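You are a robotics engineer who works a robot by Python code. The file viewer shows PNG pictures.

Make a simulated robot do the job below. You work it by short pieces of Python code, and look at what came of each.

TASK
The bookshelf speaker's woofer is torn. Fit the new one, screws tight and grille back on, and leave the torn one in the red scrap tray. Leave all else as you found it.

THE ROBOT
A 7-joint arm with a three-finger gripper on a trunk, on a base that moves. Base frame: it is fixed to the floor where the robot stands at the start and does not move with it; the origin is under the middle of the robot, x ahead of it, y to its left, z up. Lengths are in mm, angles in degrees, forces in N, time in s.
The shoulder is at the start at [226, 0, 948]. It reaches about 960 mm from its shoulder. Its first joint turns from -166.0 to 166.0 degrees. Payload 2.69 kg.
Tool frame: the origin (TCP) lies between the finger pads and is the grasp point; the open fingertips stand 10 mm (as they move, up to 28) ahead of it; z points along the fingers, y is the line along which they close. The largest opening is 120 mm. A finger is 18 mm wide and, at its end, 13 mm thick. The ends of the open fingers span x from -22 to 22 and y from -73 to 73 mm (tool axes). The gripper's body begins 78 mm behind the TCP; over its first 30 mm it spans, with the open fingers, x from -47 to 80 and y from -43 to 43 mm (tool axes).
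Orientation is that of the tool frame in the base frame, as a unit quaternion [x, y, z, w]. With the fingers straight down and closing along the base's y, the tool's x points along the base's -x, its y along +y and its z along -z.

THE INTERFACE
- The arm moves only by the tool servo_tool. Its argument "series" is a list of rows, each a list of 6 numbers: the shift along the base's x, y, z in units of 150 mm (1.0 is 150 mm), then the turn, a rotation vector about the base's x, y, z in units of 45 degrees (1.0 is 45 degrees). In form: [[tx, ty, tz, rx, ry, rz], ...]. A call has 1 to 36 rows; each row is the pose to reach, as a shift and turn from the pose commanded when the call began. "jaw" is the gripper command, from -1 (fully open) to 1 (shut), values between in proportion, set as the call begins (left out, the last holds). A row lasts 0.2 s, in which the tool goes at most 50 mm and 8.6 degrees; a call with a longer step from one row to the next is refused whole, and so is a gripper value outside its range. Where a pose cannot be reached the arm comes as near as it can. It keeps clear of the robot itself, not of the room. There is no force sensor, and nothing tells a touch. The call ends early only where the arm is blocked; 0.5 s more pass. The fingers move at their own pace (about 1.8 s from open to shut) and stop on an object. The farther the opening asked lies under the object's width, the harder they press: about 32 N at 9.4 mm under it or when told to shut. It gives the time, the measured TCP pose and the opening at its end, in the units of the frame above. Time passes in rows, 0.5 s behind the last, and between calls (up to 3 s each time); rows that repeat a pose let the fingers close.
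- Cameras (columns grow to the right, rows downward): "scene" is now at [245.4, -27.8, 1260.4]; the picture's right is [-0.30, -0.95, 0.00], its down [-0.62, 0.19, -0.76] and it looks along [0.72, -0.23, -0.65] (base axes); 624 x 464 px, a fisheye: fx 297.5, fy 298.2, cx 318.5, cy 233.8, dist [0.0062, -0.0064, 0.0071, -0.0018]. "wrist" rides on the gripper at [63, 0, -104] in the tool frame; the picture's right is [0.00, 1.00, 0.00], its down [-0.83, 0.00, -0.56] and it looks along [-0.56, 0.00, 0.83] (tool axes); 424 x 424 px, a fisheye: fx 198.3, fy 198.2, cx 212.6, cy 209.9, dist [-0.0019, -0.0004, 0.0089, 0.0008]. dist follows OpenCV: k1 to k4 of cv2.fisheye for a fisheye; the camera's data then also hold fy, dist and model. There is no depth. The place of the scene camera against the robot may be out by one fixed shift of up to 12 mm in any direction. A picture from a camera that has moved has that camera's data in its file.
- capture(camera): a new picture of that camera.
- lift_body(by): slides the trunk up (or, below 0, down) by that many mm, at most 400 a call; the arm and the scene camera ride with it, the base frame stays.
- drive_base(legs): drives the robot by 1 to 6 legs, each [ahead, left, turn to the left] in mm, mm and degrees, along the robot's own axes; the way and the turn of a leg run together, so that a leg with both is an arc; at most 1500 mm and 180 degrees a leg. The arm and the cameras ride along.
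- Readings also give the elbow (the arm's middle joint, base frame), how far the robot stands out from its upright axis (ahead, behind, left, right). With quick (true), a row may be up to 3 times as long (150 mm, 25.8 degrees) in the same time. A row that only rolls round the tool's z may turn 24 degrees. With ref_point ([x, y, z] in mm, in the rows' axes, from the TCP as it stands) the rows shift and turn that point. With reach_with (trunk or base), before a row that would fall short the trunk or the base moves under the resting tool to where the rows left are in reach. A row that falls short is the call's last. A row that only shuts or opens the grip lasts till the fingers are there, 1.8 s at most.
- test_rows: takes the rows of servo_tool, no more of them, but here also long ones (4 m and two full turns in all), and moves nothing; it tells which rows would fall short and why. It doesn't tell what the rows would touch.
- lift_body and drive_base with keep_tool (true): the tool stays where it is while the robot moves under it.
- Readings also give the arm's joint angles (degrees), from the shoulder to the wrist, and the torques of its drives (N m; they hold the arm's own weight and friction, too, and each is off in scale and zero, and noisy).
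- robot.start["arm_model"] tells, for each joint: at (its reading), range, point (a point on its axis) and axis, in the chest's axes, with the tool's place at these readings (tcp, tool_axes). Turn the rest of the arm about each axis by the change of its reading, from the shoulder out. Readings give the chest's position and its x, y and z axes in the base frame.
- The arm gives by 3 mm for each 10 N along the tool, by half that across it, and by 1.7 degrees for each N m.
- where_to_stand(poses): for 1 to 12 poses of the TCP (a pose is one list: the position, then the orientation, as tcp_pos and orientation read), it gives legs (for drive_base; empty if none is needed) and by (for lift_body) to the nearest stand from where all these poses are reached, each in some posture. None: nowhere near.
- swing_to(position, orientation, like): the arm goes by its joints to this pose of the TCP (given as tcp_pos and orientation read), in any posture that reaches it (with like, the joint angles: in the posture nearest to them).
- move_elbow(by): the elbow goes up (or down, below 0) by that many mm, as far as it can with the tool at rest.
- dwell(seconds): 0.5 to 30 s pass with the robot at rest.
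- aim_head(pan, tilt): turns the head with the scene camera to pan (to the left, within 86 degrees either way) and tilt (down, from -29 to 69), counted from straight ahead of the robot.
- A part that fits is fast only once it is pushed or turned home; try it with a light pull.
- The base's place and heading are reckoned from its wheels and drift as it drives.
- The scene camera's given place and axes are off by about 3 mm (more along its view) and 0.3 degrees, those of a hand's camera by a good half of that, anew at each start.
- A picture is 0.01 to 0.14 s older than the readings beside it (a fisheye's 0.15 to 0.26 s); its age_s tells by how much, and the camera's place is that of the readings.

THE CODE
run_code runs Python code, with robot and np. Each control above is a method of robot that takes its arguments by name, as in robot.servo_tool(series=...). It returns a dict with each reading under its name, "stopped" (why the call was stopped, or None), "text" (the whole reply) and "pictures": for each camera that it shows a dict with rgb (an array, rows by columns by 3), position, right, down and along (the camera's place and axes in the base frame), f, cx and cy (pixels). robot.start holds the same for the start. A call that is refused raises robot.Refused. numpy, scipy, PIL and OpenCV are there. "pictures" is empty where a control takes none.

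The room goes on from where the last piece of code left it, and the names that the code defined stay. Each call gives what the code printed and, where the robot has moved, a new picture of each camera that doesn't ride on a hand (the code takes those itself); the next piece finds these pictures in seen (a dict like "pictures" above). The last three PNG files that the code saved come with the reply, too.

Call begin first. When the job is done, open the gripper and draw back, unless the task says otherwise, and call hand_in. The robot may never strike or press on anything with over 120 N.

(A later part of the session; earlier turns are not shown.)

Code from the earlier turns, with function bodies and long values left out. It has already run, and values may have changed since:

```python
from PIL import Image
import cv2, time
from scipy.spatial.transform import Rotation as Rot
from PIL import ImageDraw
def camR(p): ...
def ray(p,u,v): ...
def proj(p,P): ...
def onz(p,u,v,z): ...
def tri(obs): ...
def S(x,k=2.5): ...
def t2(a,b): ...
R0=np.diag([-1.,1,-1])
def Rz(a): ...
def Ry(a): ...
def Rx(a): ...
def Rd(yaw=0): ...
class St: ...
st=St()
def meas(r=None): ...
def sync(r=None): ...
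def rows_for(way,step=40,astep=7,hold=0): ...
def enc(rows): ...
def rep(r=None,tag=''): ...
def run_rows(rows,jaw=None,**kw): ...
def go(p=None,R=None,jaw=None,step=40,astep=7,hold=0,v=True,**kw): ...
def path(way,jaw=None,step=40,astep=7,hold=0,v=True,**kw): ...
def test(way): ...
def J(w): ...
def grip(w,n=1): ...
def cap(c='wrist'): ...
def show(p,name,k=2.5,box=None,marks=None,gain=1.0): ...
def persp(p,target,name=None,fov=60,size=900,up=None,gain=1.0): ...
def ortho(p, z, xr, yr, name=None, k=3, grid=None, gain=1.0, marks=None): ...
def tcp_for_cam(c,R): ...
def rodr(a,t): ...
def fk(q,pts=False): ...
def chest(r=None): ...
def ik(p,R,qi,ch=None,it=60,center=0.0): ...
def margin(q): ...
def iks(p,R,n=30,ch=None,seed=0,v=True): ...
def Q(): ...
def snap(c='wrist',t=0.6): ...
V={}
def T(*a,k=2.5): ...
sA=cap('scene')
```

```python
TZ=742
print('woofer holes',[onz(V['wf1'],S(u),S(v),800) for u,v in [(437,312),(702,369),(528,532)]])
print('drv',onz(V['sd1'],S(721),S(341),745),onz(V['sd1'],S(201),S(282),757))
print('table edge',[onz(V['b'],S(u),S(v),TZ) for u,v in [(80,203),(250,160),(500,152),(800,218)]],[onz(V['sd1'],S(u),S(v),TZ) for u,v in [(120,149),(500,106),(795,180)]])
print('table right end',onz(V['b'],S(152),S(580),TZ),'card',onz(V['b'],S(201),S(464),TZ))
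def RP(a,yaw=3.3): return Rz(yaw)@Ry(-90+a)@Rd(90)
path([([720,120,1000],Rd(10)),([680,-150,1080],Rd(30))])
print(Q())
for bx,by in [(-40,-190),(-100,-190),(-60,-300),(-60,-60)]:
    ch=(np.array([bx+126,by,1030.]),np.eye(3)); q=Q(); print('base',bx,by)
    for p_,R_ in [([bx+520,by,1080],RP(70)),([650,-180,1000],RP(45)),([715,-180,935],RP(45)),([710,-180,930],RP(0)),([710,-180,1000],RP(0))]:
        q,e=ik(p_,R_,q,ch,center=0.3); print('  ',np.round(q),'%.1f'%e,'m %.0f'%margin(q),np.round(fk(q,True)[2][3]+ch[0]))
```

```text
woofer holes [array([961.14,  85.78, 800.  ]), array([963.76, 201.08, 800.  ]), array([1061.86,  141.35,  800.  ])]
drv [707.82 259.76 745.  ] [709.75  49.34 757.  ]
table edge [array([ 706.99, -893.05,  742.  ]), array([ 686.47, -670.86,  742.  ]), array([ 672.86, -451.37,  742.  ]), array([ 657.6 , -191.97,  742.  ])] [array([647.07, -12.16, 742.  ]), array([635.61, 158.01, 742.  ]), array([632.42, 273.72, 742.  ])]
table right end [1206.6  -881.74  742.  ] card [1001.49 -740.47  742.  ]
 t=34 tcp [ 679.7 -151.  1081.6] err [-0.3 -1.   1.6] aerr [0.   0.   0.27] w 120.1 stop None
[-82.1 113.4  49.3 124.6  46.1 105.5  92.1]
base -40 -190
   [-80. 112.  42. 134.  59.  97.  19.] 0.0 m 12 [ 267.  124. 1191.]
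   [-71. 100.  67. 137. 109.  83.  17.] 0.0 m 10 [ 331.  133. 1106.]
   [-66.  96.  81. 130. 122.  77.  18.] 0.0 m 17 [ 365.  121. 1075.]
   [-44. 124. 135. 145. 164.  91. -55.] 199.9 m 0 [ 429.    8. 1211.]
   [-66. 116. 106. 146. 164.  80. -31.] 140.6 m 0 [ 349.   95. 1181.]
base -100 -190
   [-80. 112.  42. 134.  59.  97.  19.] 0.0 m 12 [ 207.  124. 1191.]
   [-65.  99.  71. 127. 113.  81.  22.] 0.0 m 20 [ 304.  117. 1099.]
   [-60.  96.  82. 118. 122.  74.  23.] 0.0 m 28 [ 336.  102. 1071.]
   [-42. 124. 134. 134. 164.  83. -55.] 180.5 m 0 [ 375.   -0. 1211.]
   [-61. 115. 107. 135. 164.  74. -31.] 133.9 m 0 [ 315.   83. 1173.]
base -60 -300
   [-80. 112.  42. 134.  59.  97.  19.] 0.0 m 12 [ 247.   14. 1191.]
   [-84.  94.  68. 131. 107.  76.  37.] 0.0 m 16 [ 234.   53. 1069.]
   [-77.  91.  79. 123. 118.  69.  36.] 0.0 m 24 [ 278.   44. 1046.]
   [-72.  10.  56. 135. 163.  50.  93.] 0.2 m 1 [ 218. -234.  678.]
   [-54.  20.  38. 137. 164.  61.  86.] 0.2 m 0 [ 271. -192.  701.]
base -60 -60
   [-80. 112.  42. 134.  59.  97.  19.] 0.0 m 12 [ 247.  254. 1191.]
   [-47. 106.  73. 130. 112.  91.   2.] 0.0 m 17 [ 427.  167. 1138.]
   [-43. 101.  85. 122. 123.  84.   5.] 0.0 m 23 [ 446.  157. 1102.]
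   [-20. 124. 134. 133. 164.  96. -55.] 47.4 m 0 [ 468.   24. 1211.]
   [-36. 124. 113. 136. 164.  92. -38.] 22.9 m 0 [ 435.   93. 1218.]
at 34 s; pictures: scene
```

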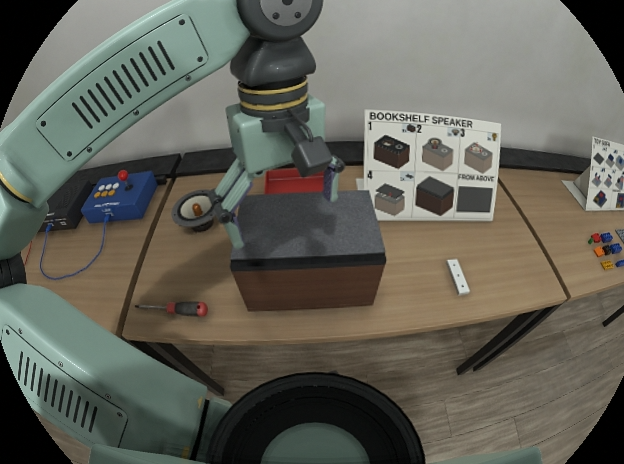

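```python
def RS(a,yaw=3.3): return Rz(yaw)@Ry(-90+a)@Rd(-90)
def track(poses,q,ch,n=4,center=0.3):
    out=[]; 
    for i,(p_,R_) in enumerate(poses):
        if i==0: seq=[(p_,R_)]
        else:
            pa,Ra=poses[i-1]; rv=Rot.from_matrix(R_@Ra.T).as_rotvec()
            seq=[(np.array(pa)+(np.array(p_)-pa)*k/n,Rot.from_rotvec(rv*k/n).as_matrix()@Ra) for k in range(1,n+1)]
        me=0;mm=1e9
        for a,b in seq:
            q,e=ik(a,b,q,ch,it=40,center=center); me=max(me,e); mm=min(mm,margin(q))
        out.append((q,me,mm,fk(q,True)[2][3]+ch[0]))
    return out
t0=time.time()
for name,RF in [('P',RP),('S',RS)]:
  for bx,by,cz in [(-130,-190,1030),(-130,-190,800)]:
    ch=(np.array([bx+126,by,cz]),np.eye(3)); print(name,bx,by,cz)
    for q in iks([710,-180,930],RF(0),n=25,ch=ch,v=False)[:6]:
        o=track([([710,-180,930],RF(0)),([715,-180,945],RF(45))],q,ch)
        print('  ',np.round(o[0][0]),'m %.0f'%o[0][2],np.round(o[0][3]),'->',np.round(o[1][0]),'e %.1f m %.0f'%o[1][1:3],np.round(o[1][3]))
print(time.time()-t0)
```

```text
P -130 -190 1030
   [ 120.  -30. -108.  126.   13.  -53. -128.] m 21 [220. -40. 725.] -> [ 137.  -63. -126.  112.  -35. -100. -130.] e 0.1 m 3 [356.  14. 883.]
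   [-115.  -38.  101.  126.   -8.  -49.  -48.] m 21 [ 223. -380.  749.] -> [-136.  -63.  125.  112.   40.  -96.  -54.] e 0.1 m 3 [ 356. -397.  887.]
   [ 67.  61. -93. 126. -15. -54. -18.] m 21 [ 250. -467.  857.] -> [ 55.  88. -76. 112.  57. -76. -36.] e 0.0 m 21 [ 331. -465. 1025.]
   [ -42.   17.   47.  126.    9.  -50. -109.] m 21 [ 211. -123.  694.] -> [ -39.   58.   48.  112.  -31. -103. -125.] e 0.1 m 12 [360.  -9. 861.]
   [-11.  13.  12. 126.   6. -48. -97.] m 21 [ 208. -176.  686.] -> [  -3.   44.    4.  112.    0. -111.  -94.] e 0.1 m 4 [ 372. -177.  796.]
   [-55. 106. 117. 126.  12. -74. 148.] m 18 [ 324.   77. 1116.] -> [-53. 124. 107. 112. -75. -42. 172.] e 126.4 m 0 [ 306.   33. 1223.]
P -130 -190 800
   [ 59.  85. -66. 124.  21. -65. -25.] m 23 [ 310. -481.  785.] -> [ 47. 105. -56.  92.  75. -90. -48.] e 0.0 m 19 [ 353. -419.  912.]
   [ -24.   51.   26.  124.   -3.  -81. -110.] m 23 [378. -83. 600.] -> [ -46.  104.   55.   92.  -71.  -94. -137.] e 0.1 m 13 [355.  38. 908.]
   [ 12.  48. -13. 124.   7. -80. -82.] m 23 [ 381. -245.  584.] -> [ 47. 105. -56.  92.  75. -90. -48.] e 0.1 m 19 [ 353. -419.  911.]
   [-63.  99.  73. 124. 159.  67.   9.] m 5 [287. 109. 867.] -> [-48. 108.  59.  92. 105.  91.  42.] e 0.0 m 16 [343.  43. 926.]
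   [  68.  120.  -83.  124. -160.   52. -166.] m 4 [ 242. -465.  984.] -> [  54.  117.  -67.   92.  -92.   77. -172.] e 186.9 m 0 [ 308. -424.  976.]
   [ 138.  -63. -134.  124.  -10.  -79. -129.] m 3 [359.  13. 656.] -> [ 149.  -66. -145.   99.  -49. -115. -131.] e 271.3 m 0 [399. -34. 680.]
S -130 -190 1030
   [-66.  61.  93. 126.  17. -61.  16.] m 21 [255.  84. 856.] -> [-55.  89.  77. 112. -55. -79.  30.] e 0.0 m 21 [ 329.   87. 1032.]
   [-65.  42.  82. 126.  16. -56.  38.] m 21 [231.  17. 766.] -> [-55.  86.  75. 112. -54. -81.  32.] e 0.0 m 21 [ 332.   84. 1017.]
   [ 116.  -38. -101.  126.   15.  -55.   43.] m 21 [227.  -1. 750.] -> [ 136.  -64. -125.  112.  -36.  -99.   49.] e 0.1 m 2 [355.  19. 888.]
   [-48.  20.  55. 126.  10. -50.  67.] m 21 [ 212. -102.  699.] -> [-52.  79.  70. 112. -49. -87.  36.] e 0.0 m 21 [340.  71. 974.]
   [ 53.  22. -60. 126.  -2. -48. 110.] m 21 [ 212. -294.  703.] -> [ 45.  65. -57. 112.  42. -95. 128.] e 0.0 m 20 [ 354. -406.  897.]
   [-16.  13.  18. 126.   7. -49.  82.] m 21 [ 208. -169.  687.] -> [ -30.   52.   36.  112.  -22. -107.   64.] e 0.1 m 8 [366. -58. 829.]
S -130 -190 800
   [ 33.  55. -35. 124.  13. -77. 116.] m 23 [ 369. -341.  617.] -> [ 45. 103. -55.  92.  73. -92. 132.] e 0.0 m 21 [ 359. -416.  903.]
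   [-34.  56.  37. 124.  -7. -80.  61.] m 23 [370. -32. 624.] -> [-48. 106.  57.  92. -73. -92.  43.] e 0.0 m 18 [348.  41. 919.]
   [-58.  85.  66. 124. -18. -72.  24.] m 23 [316.  97. 784.] -> [-48. 106.  57.  92. -73. -92.  43.] e 0.0 m 18 [348.  41. 919.]
   [  61.   90.  -68.  124. -158.   63.  -20.] m 6 [ 301. -488.  810.] -> [  47.  106.  -57.   92. -103.   89.  -47.] e 0.0 m 18 [ 348. -421.  919.]
   [  69.  122.  -84.  124.   19.  -51. -164.] m 2 [ 239. -461.  992.] -> [  54.  117.  -67.   92.   88.  -77. -172.] e 186.9 m 0 [ 309. -424.  976.]
   [ 137.  -64. -132.  124.  -11.  -79.   50.] m 2 [357.  19. 662.] -> [ 149.  -66. -144.   99.  -51. -115.   48.] e 277.3 m 0 [398. -31. 680.]
4.3145623207092285
at 34 s; pictures: none, as the robot has not moved
```

```python
go([720,-180,1080],Rd(0),jaw=J(20))
r=robot.drive_base(legs=[[-245,0,0]]); sync(r); print(r['text'])
def quat(R): return [float(x) for x in Rot.from_matrix(R).as_quat()]
def swing(p,R,like=None):
    a=dict(position=[float(x) for x in p],orientation=quat(R))
    if like is not None: a['like']=[float(x) for x in like]
    r=robot.swing_to(**a); st.r=r; st.cp=np.array(p,float); st.cR=R.copy(); rep(); print(Q(),r['elbow'])
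    if r['stopped']: sync()
    return r
pt=[560,-190,1000]
q,e=ik(pt,RS(55),[-65,95,70,130,-70,-85,30],center=0.3); print(q,e)
```

```text
t=36 tcp [ 720.7 -181.5 1080.4] err [ 0.7 -1.5  0.4] aerr [-0.    0.11  0.  ] w 20.0 stop None
time_s: 38.0
tcp_pos: [477.3, -179.7, 1081.7]
orientation: [-0.002, 1.0, -0.001, -0.002]
grip_width: 20.0
joint angles: [-68.5, 109.6, 52.3, 119.4, 52.1, 109.7, 115.2]
joint torques: [0.12, 15.84, -5.62, -3.91, -0.3, 0.04, 0.06]
elbow: [314.3, 107.3, 1176.2]
trunk travel left (down, up): [-610.0, 3.0]
robot x, y, heading: [-61.8, -191.1, -0.1]
stands out: [590.0, 306.0, 364.0, 306.0]
chest position: [62.8, -190.2, 1033.9]
chest axes: [[1.0, -0.0013, 0.0003], [0.0013, 1.0, 0.0], [-0.0003, 0.0, 1.0]]
head pan, tilt: [0.0, 47.9]
[-73.19 102.76  61.14 141.   -86.69 -88.21  15.2 ] 0.04144335061186651
at 38 s; pictures: scene
```

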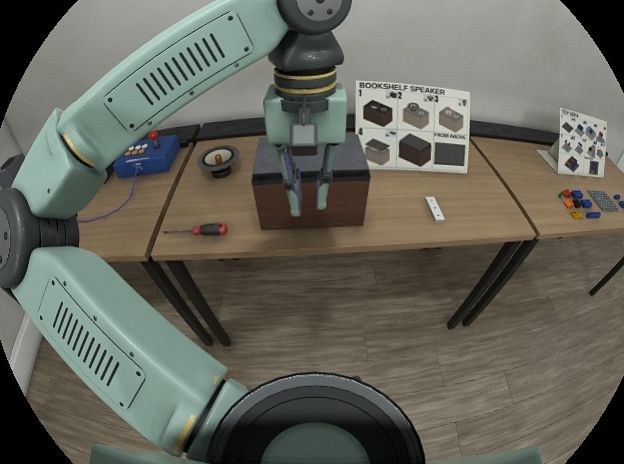

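```python
pt=[570,-190,1060]
q,e=ik(pt,RS(60),[-65,95,70,130,-70,-85,30],center=0.3); print(q,e)
try:
    swing(pt,RS(60),q)
except robot.Refused as ex: print('refused',ex)
```

```text
[-70.1  107.35  55.09 129.7  -97.89 -93.19  21.33] 0.024823654014537552
 t=43 tcp [ 570.  -190.1 1060. ] err [ 0.  -0.1  0. ] aerr [-0.21 -0.   -0.  ] w 20.0 stop None
[-68.5 105.1  54.2 129.6 -96.7 -95.7  21. ] [314.4, 119.0, 1146.6]
at 43 s; pictures: scene
```

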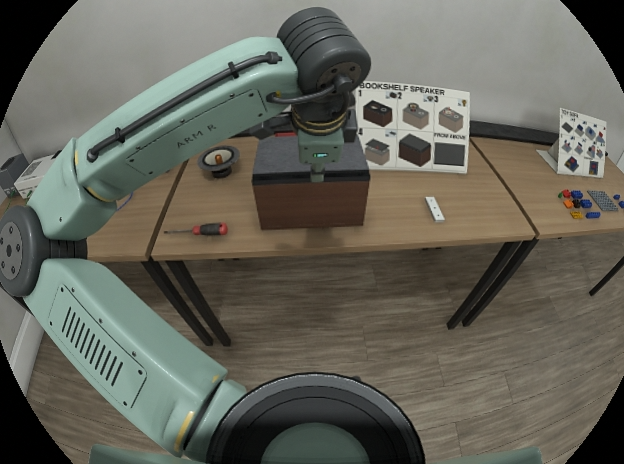

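```python
go([690,-190,1010],RS(50)); V['g1']=snap(); print(Q())
go([670,-190,960],RS(25),v=False); go([665,-190,925],RS(0)); V['g2']=snap(); print(Q())
def boxedges(c,yaw,L,W,z0,z1):
    P=[np.r_[np.array(c)+ (Rz(yaw)@[sx*W/2,sy*L/2,0])[:2],0] for sx,sy in [(-1,-1),(-1,1),(1,1),(1,-1)]]
    E=[]
    for i in range(4):
        a,b=P[i],P[(i+1)%4]
        E+= [(a+[0,0,z0],b+[0,0,z0]),(a+[0,0,z1],b+[0,0,z1]),(a+[0,0,z0],a+[0,0,z1])]
    return E
def edgepts(E,step=8):
    return [a+(b-a)*t for a,b in E for t in np.linspace(0,1,max(2,int(np.linalg.norm(b-a)/step)))]
show(V['g1'],'b.png',gain=1.4);show(V['g2'],'c.png',gain=1.4)
```

```text
t=44 tcp [ 690.3 -190.7 1009.3] err [ 0.3 -0.7 -0.7] aerr [-0.15  0.31 -0.07] w 20.0 stop None
[-62.1 101.2  70.1 122.4 -73.9 -83.8  23.9]
 t=48 tcp [ 665.4 -190.3  925. ] err [ 0.4 -0.3  0. ] aerr [-0.06 -0.06 -0.03] w 20.0 stop None
[-71.4  81.2 109.7 144.2  21.8 -78.6  -4.2]
at 48 s; pictures: scene, b.png, c.png
```

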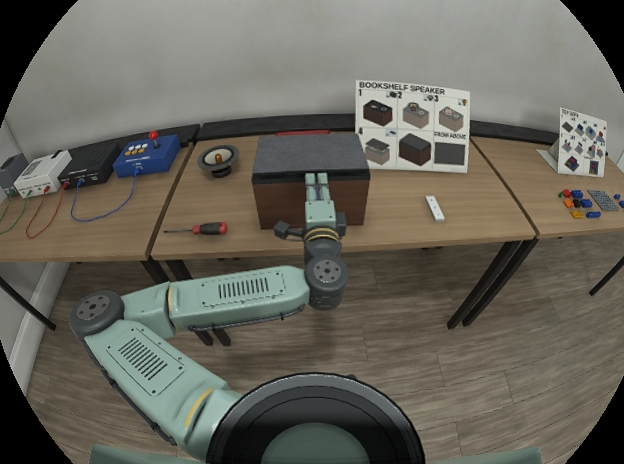

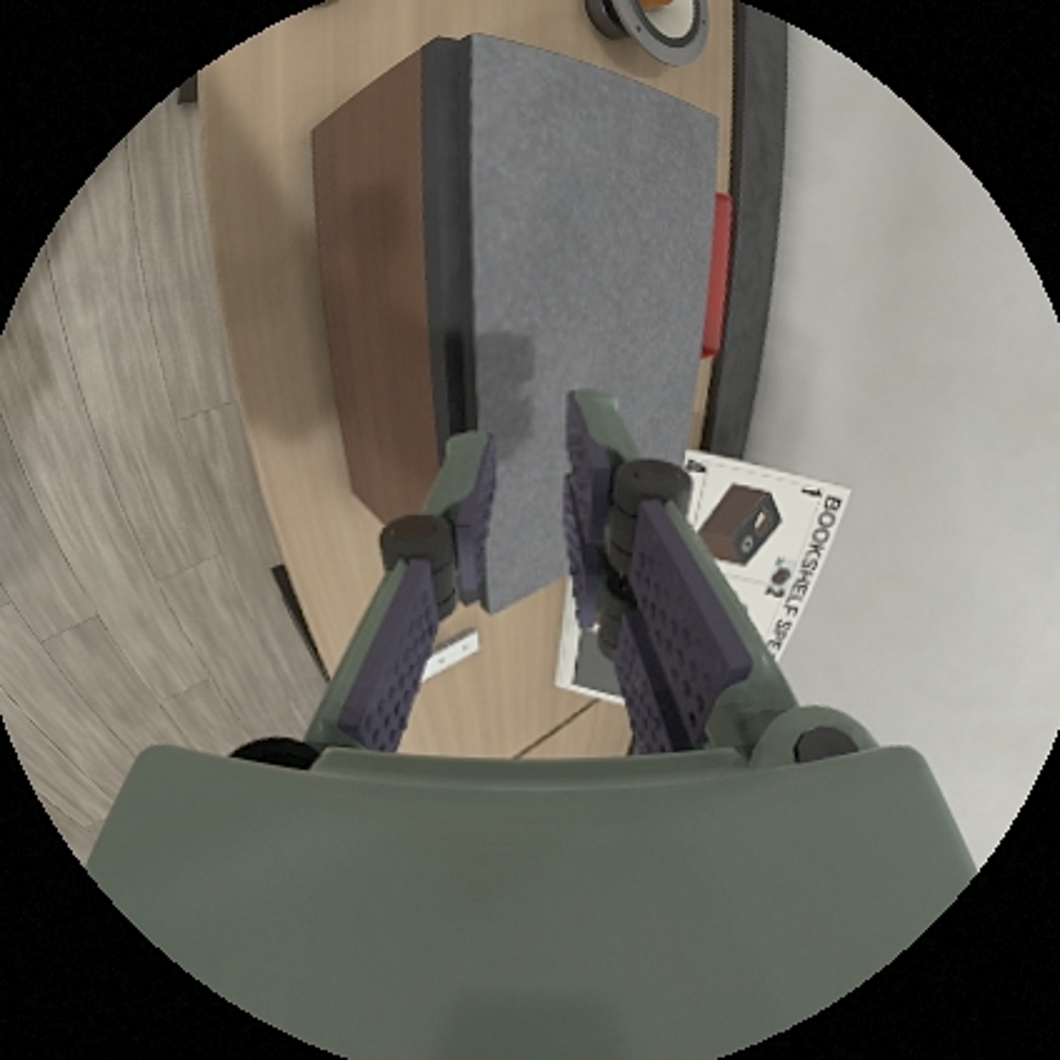

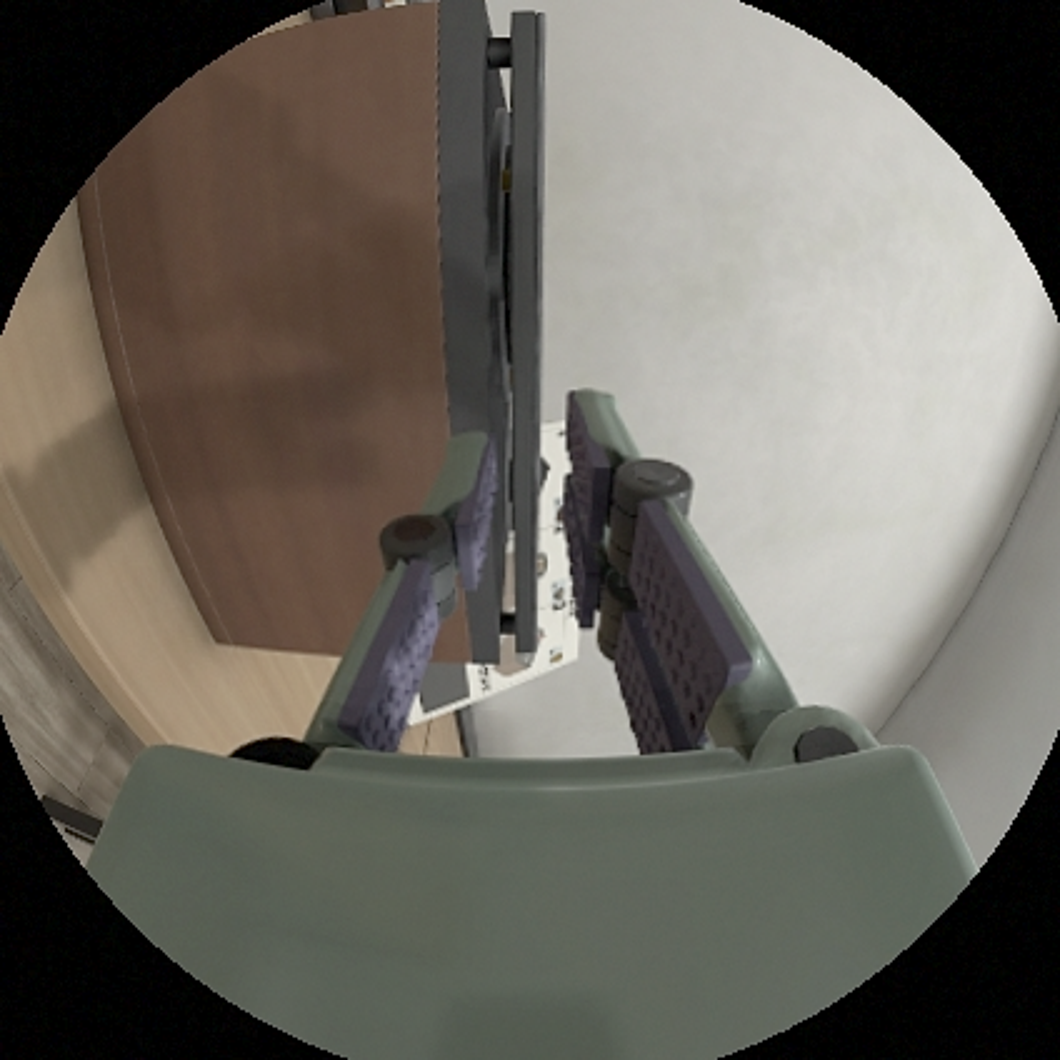

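```python
print('gr NL top',T(('g1',473,34),('g2',533,12)))
print('gr NR top',T(('g1',490,614),('g2',533,652)))
print('gr FL top',onz(V['g1'],S(719),S(117),927), 'box NL bottom',onz(V['g1'],S(312),S(132),742),'box NR bottom',T(('g1',352,492),('g2',217,642)))
def plane(p,O,ex,ey,ur,vr,name=None,k=4,grid=None,gain=1.0,lab=True):
    us=np.arange(ur[0],ur[1],1/k); vs=np.arange(vr[1],vr[0],-1/k)
    P=np.asarray(O,float)+us[None,:,None]*np.asarray(ex,float)+vs[:,None,None]*np.asarray(ey,float)
    uv=proj(p,P).astype(np.float32)
    a=cv2.remap(p['rgb'],uv[...,0],uv[...,1],cv2.INTER_CUBIC)
    if gain!=1.0: a=np.clip(255*(a/255.)**(1/gain),0,255).astype(np.uint8)
    im=Image.fromarray(a); d=ImageDraw.Draw(im,'RGBA')
    if grid:
        for v in np.arange(np.ceil(vr[0]/grid)*grid,vr[1],grid):
            y=(vr[1]-v)*k; d.line([0,y,im.width,y],fill=(0,255,255,45)); d.text((2,y),'%g'%v,fill=(255,255,0))
        for u in np.arange(np.ceil(ur[0]/grid)*grid,ur[1],grid):
            x=(u-ur[0])*k; d.line([x,0,x,im.height],fill=(0,255,255,45)); d.text((x+1,2),'%g'%u,fill=(255,255,0))
    if name: im.save(name)
    return im
def stack(ims,name,horiz=False):
    if horiz:
        W=sum(i.width+4 for i in ims);H=max(i.height for i in ims)
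    else:
        W=max(i.width for i in ims);H=sum(i.height+4 for i in ims)
    o=Image.new('RGB',(W,H),(255,255,255)); t=0
    for i in ims:
        o.paste(i,(t,0) if horiz else (0,t)); t+=(i.width if horiz else i.height)+4
    if name: o.save(name)
    return o
ex=Rz(3.3)@[0,-1,0]; 
stack([plane(V[n],[730,-177,0],ex,[0,0,1],(-150,150),(885,940),k=5,grid=10,gain=1.8) for n in ['g1','g2']],'b.png')
p=V['g2']
# finger planes in the tool frame
stack([plane(p,p['tcp']+p['R']@[x,0,0],p['R'][:,2],p['R'][:,1],(-50,40),(-40,40),k=7,grid=10,gain=1.5) for x in [9,22]],'c.png',True)
```

```text
gr NL top (array([724.14, -41.18, 923.82]), [0.45, 0.45])
gr NR top (array([ 738.33, -313.25,  926.2 ]), [0.38, 0.38])
gr FL top [890.23 -32.36 927.  ] box NL bottom [717.68 -41.37 742.  ] box NR bottom (array([ 733.  , -316.35,  740.62]), [0.67, 0.67])
at 48 s; pictures: b.png, c.png
```

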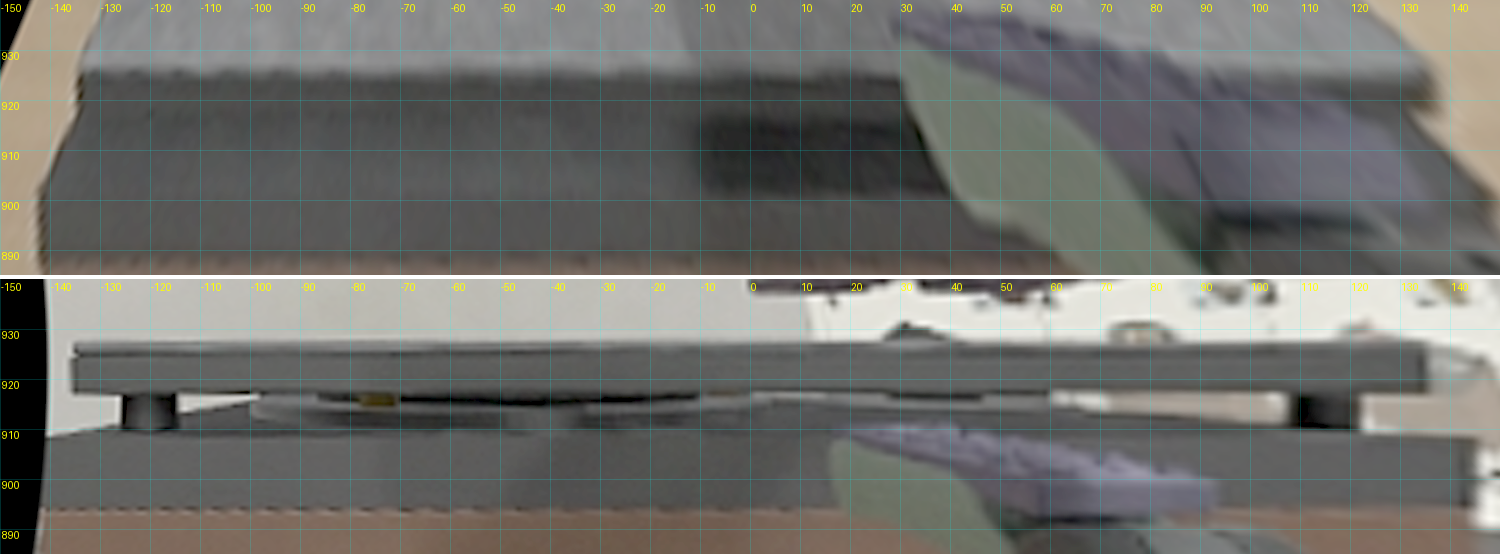

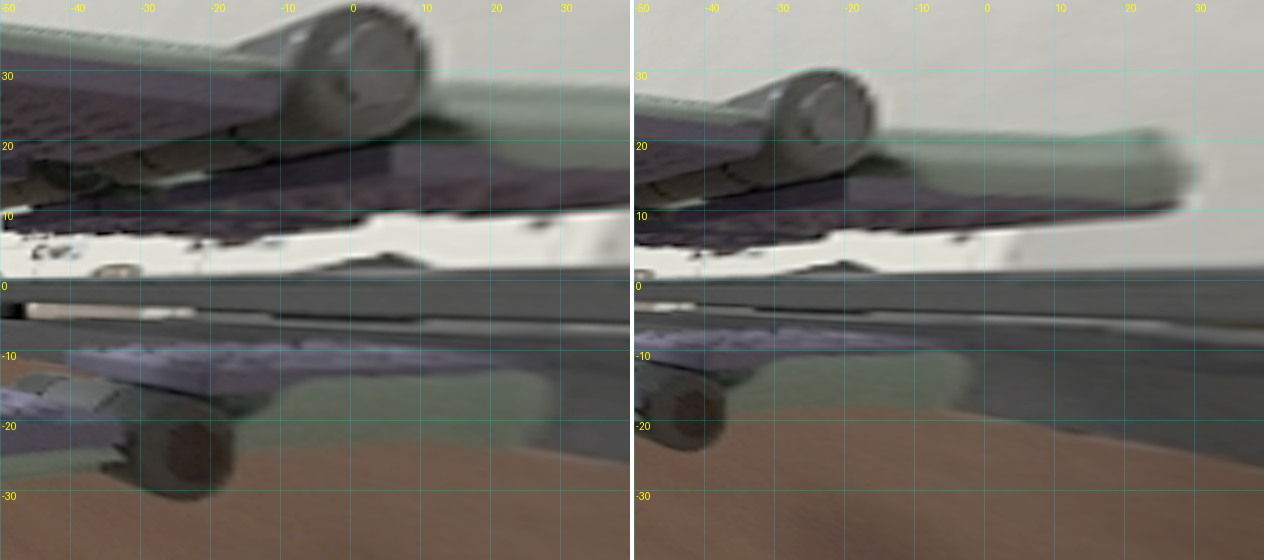

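```python
YAW=3.1
en=Rz(YAW)@[1,0,0]; el=Rz(YAW)@[0,1,0]
G0=np.array([730.5,-177.2,0])
def poseE(s,z,a,w=20,l=0):
    R=RS(a,YAW); E=G0+en*s+el*l+[0,0,z]
    return E-R@[0,-w/2,28],R
def curE(w=None):
    p,R=meas(); w=st.r['grip_width'] if w is None else w
    E=p+R@[0,-w/2,28]-G0; return np.array([E@en,E@el,E[2]])
way=[poseE(-30,935,25),poseE(-20,925,48),poseE(-7,915.5,48)]
test(way); path(way,step=15); print(curE(),Q())
V['h1']=snap(); print(curE(), st.r['joint torques'])
def side(p,name=None,l=9,k=9):
    return plane(p,G0+el*l,en,[0,0,1],(-45,35),(885,955),name,k=k,grid=10,gain=1.9)
stack([side(V['h1'],l=9),side(V['h1'],l=22)],'b.png',True)
show(V['h1'],'c.png',k=6,box=(130,100,300,280),gain=1.8)
```

```text
every row is in reach
 t=50 tcp [ 712.2 -178.4  942.1] err [-0.02 -0.21 -0.9 ] aerr [0.01 0.2  0.03] w 20.0 stop None
[ -7.13  -0.19 914.56] [-63.4  98.3  81.4 123.8 -63.2 -75.1  21.2]
[ -7.11   0.71 916.69] [0.14, 18.0, -8.08, -0.52, 0.97, 0.38, 0.06]
at 51 s; pictures: scene, b.png, c.png
```

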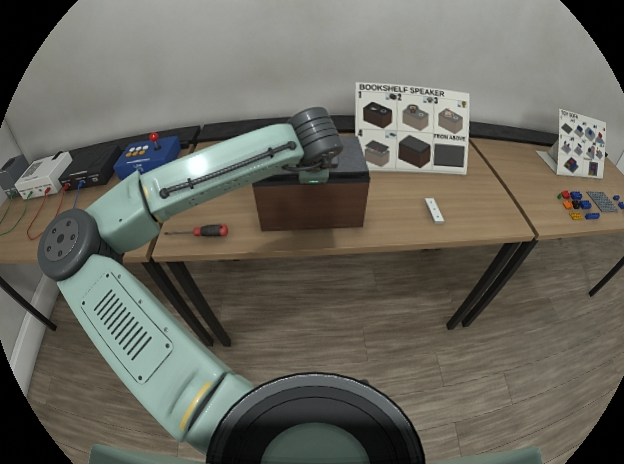

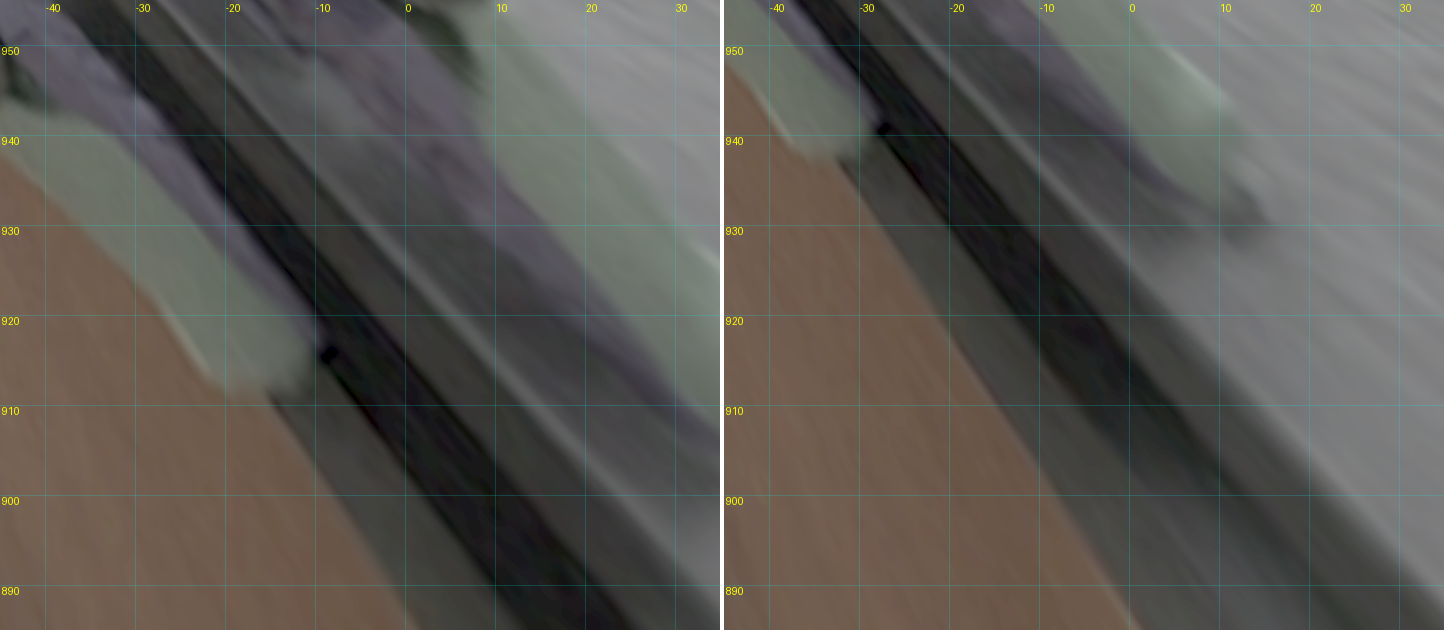

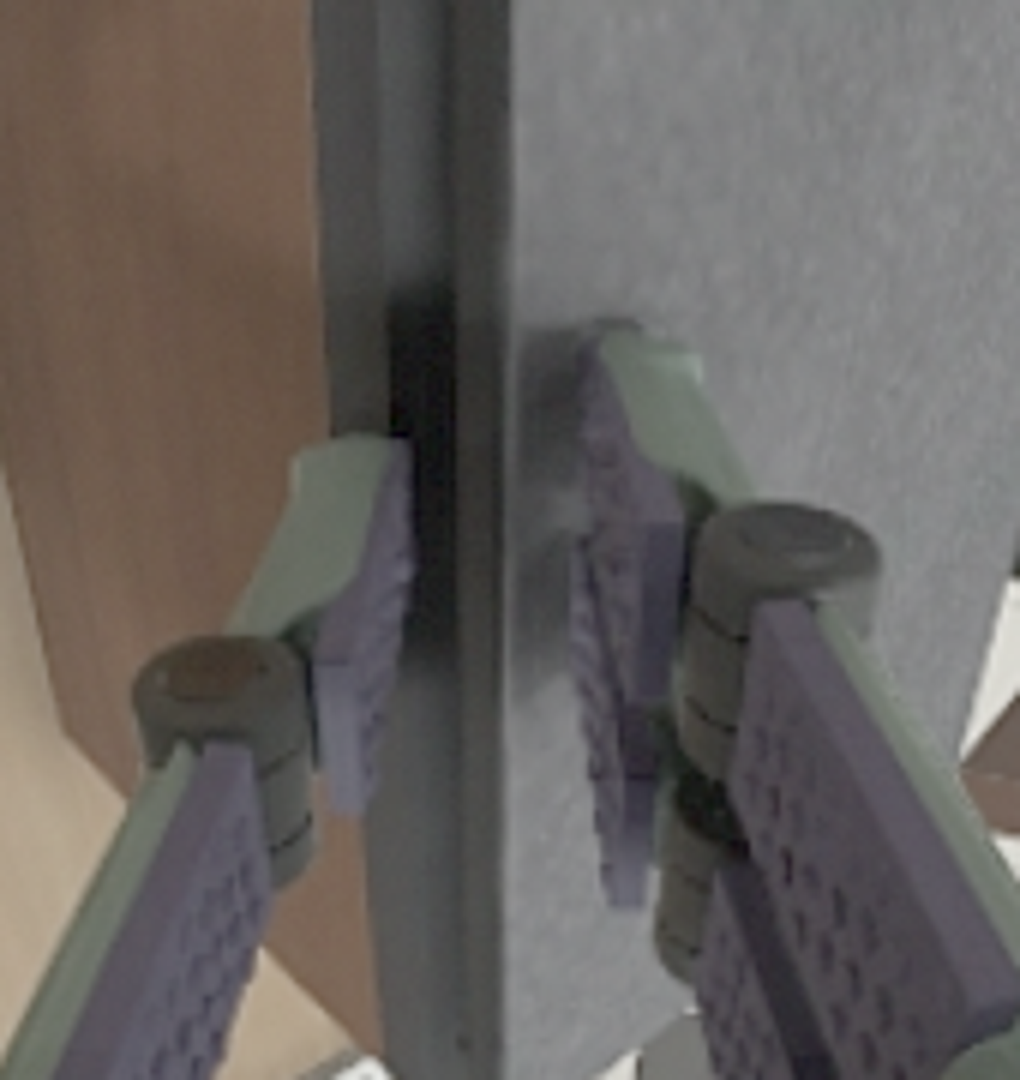

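```python
W=27
p_,R_=poseE(-7,915.5,48,W)
go(p_+[0,0,1],R_,jaw=J(W),hold=2,v=False)
for s_ in [-3,0,1.5,3]:
    go(*poseE(s_,915.5,48,W),hold=1,v=False); print(s_,curE(),st.r['grip_width'],st.r['joint torques'])
V['h2']=snap(); print(curE(), st.r['joint torques'])
show(V['h2'],'c.png',k=6,box=(130,100,300,280),gain=1.8)
```

```text
-3 [ -2.79  -1.01 915.1 ] 27.1 [0.56, 18.4, -8.0, -0.75, 0.89, 0.39, 0.16]
0 [ -1.66  -0.47 915.  ] 27.1 [0.48, 19.14, -7.57, -0.83, 0.98, 0.35, 0.02]
1.5 [  1.1    0.18 915.71] 27.1 [1.39, 18.83, -7.52, -0.74, 0.9, 0.41, 0.02]
3 [  1.51   0.23 915.48] 27.1 [0.82, 19.14, -7.85, -0.71, 0.95, 0.51, 0.06]
[  1.51   0.23 915.48] [1.0, 18.49, -7.42, -0.73, 1.04, 0.5, 0.05]
at 55 s; pictures: scene, c.png
```

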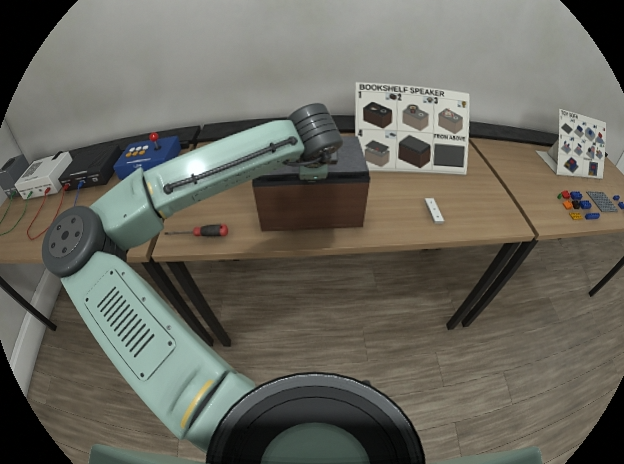

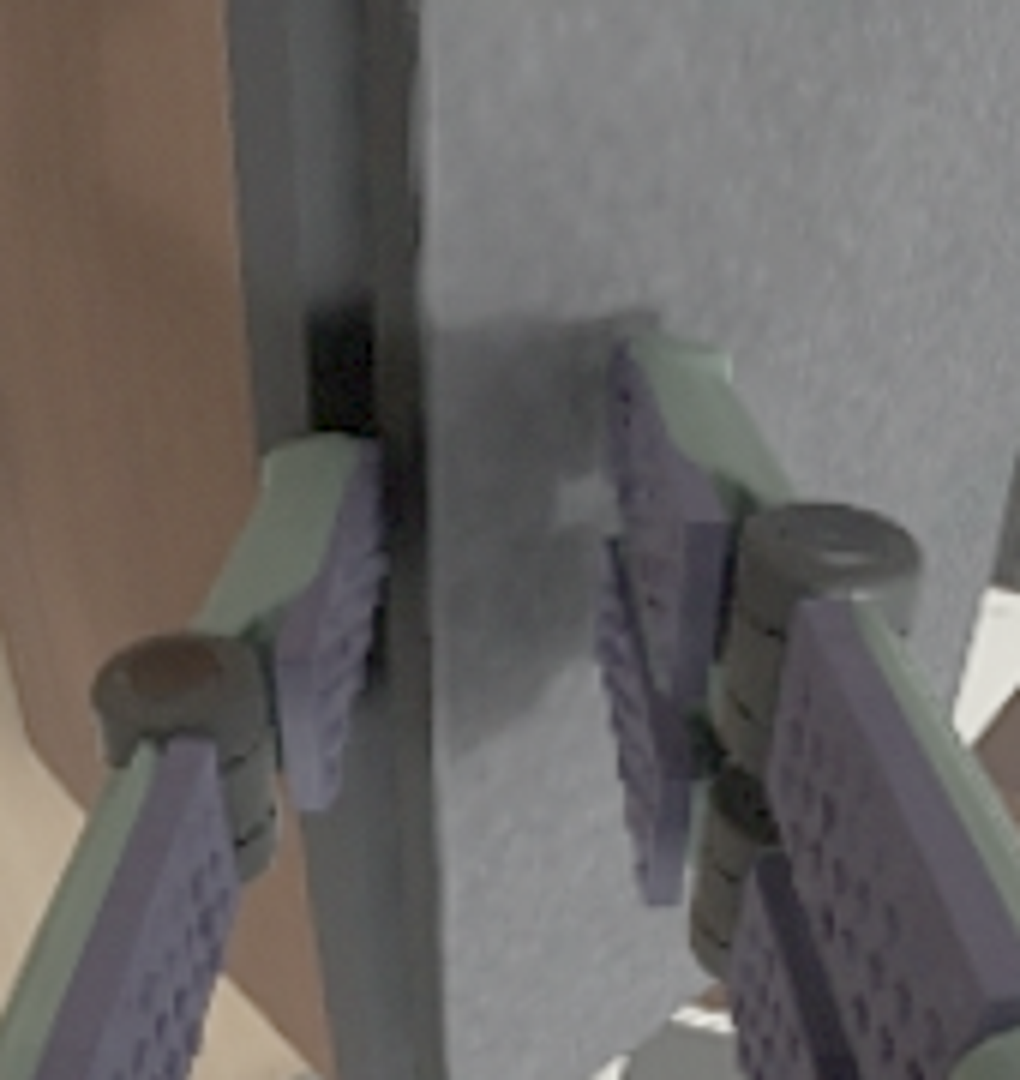

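```python
for z_ in [917.5,919.5,921.5]:
    go(*poseE(3.5,z_,48,W),hold=1,v=False); print(z_,curE(),st.r['grip_width'],st.r['joint torques'])
V['h3']=snap(); print(curE(), st.r['joint torques'])
def crop(p,box,k,gain=1.0):
    a=p['rgb']
    if gain!=1.0: a=np.clip(255*(a/255.)**(1/gain),0,255).astype(np.uint8)
    im=Image.fromarray(a).crop(box); return im.resize((int(im.width*k),int(im.height*k)),Image.BICUBIC)
stack([crop(V[n],(130,0,300,290),4,1.8) for n in ['h2','h3']],'c.png',True)
```

```text
917.5 [  1.51   0.28 915.51] 27.8 [-0.71, 20.44, -9.0, -1.74, 1.99, 0.7, 0.01]
919.5 [  0.71  -0.75 916.  ] 27.8 [0.36, 20.85, -9.98, -2.94, 2.56, 0.83, 0.12]
921.5 [  2.31  -0.86 920.92] 27.3 [0.13, 18.96, -7.9, -0.93, 1.38, 0.44, 0.06]
[  2.37  -0.82 920.74] [0.21, 18.69, -7.88, -1.24, 1.19, 0.45, 0.12]
at 58 s; pictures: scene, c.png
```

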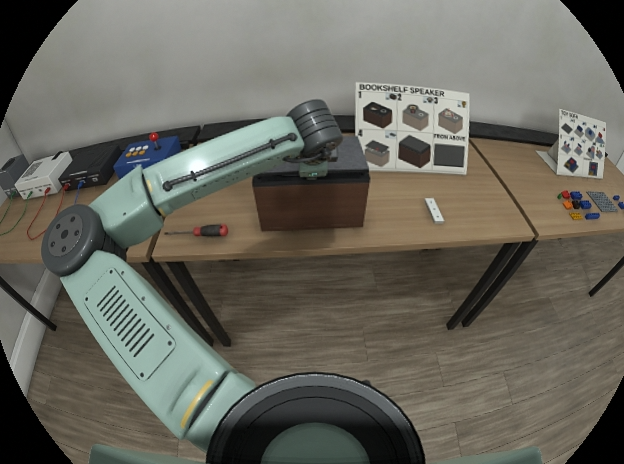

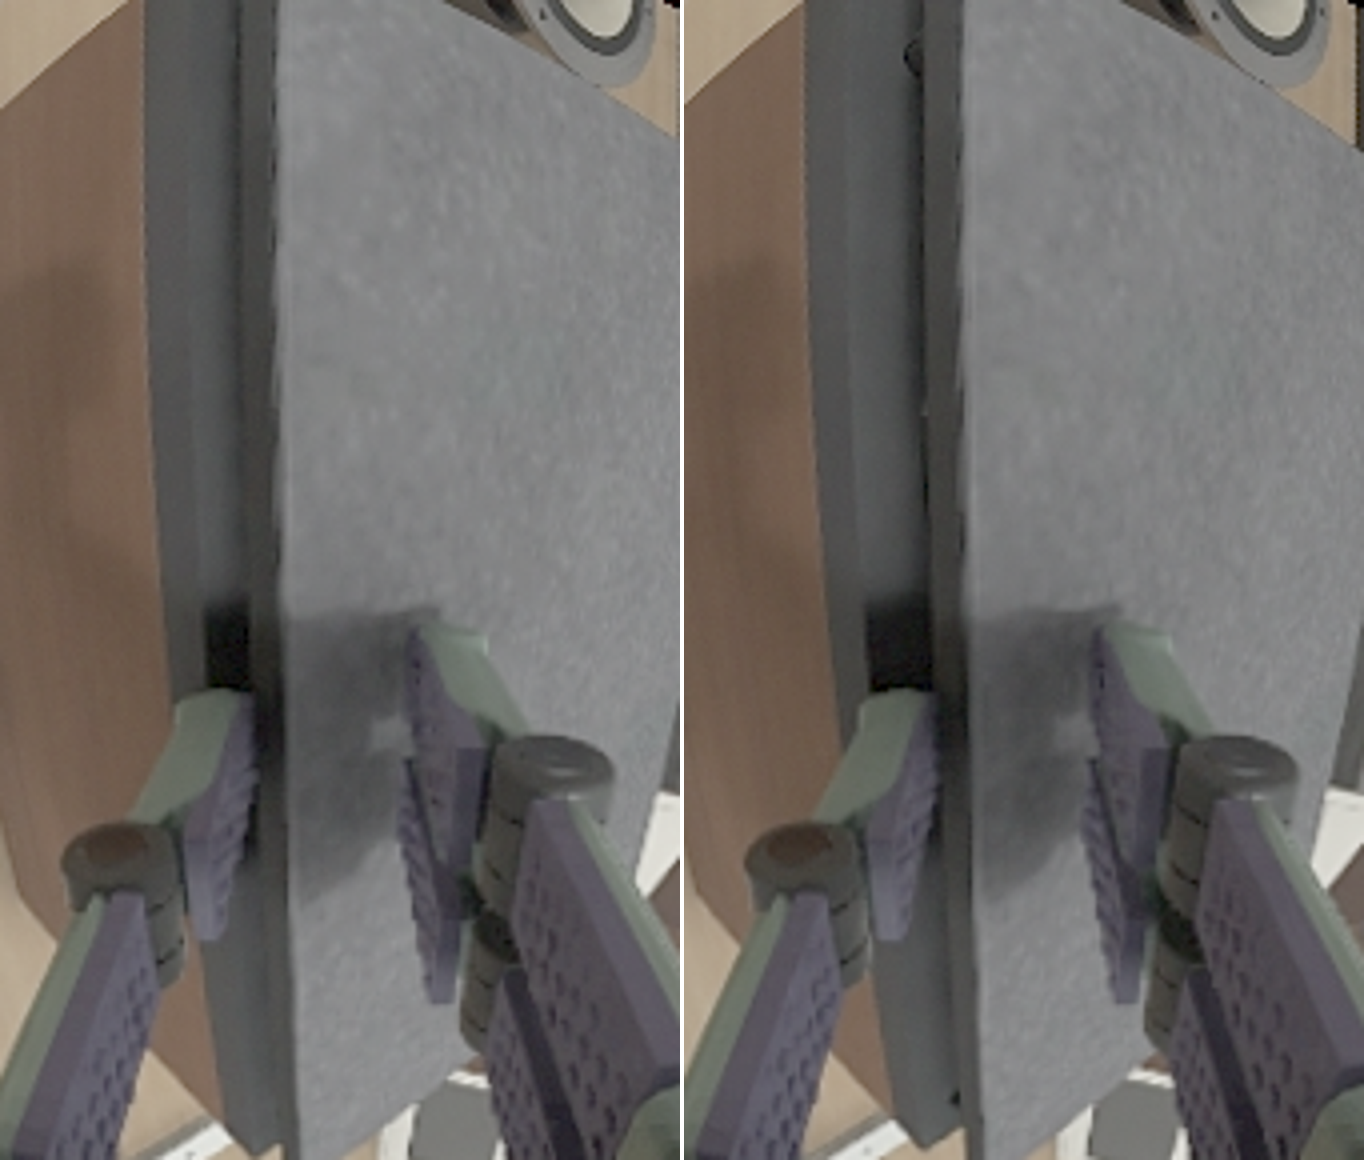

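```python
path([poseE(4.5,922.3,36,W),poseE(6,923.2,25,W)],step=3,astep=3,hold=1); print(curE(),st.r['grip_width'],st.r['joint torques'],Q())
V['h4']=snap()
stack([crop(V[n],(130,0,300,290),4,1.8) for n in ['h3','h4']],'c.png',True)
```

```text
t=60 tcp [ 717.1 -178.2  948.5] err [ 0.25 -0.26  1.23] aerr [0.22 0.08 0.02] w 27.3 stop None
[  6.15  -0.17 924.27] 27.3 [0.04, 18.02, -7.51, 1.69, 1.68, 0.06, 0.18] [-67.5  91.6  89.1 134.8 -28.1 -72.3   8.3]
at 60 s; pictures: scene, c.png
```

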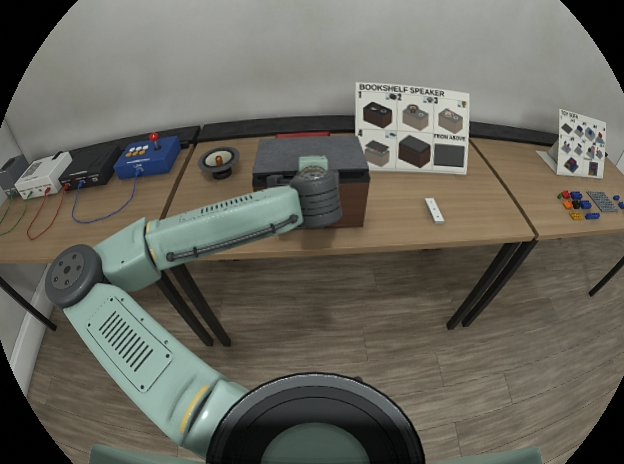

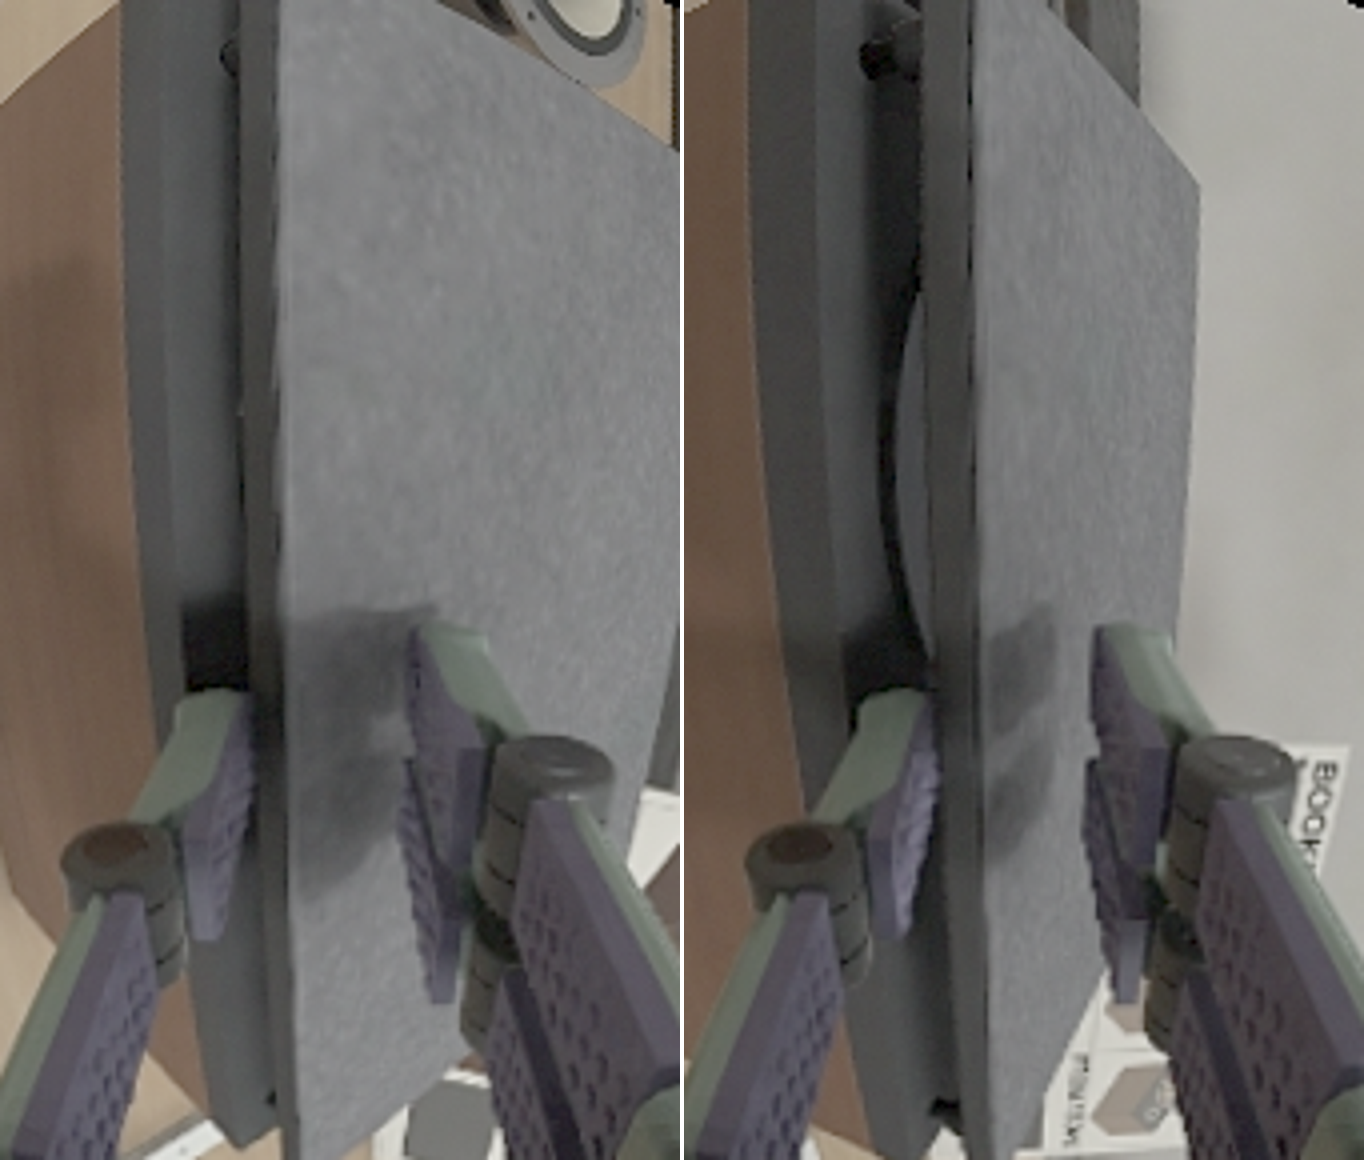

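```python
path([poseE(8,924,15,W),poseE(13,925,6,W),poseE(24,925.3,3,W)],step=3,astep=3,hold=1); print(curE(),st.r['grip_width'],st.r['joint torques'],Q())
V['h5']=snap()
show(V['h5'],'b.png',gain=1.6)
plane(V['h5'],G0,-el,[0,0,1],(-150,150),(885,950),'c.png',k=5,grid=10,gain=1.8)
```

```text
t=63 tcp [ 725.3 -178.2  941.7] err [-1.95 -0.82  1.45] aerr [-0.14 -0.03  0.11] w 26.9 stop None
[ 22.02  -0.7  926.81] 26.9 [-0.14, 16.65, -7.14, 3.52, 1.32, 0.06, 0.01] [-68.8  81.8 101.1 135.3  11.1 -70.7  -1.1]
at 63 s; pictures: scene, b.png, c.png
```

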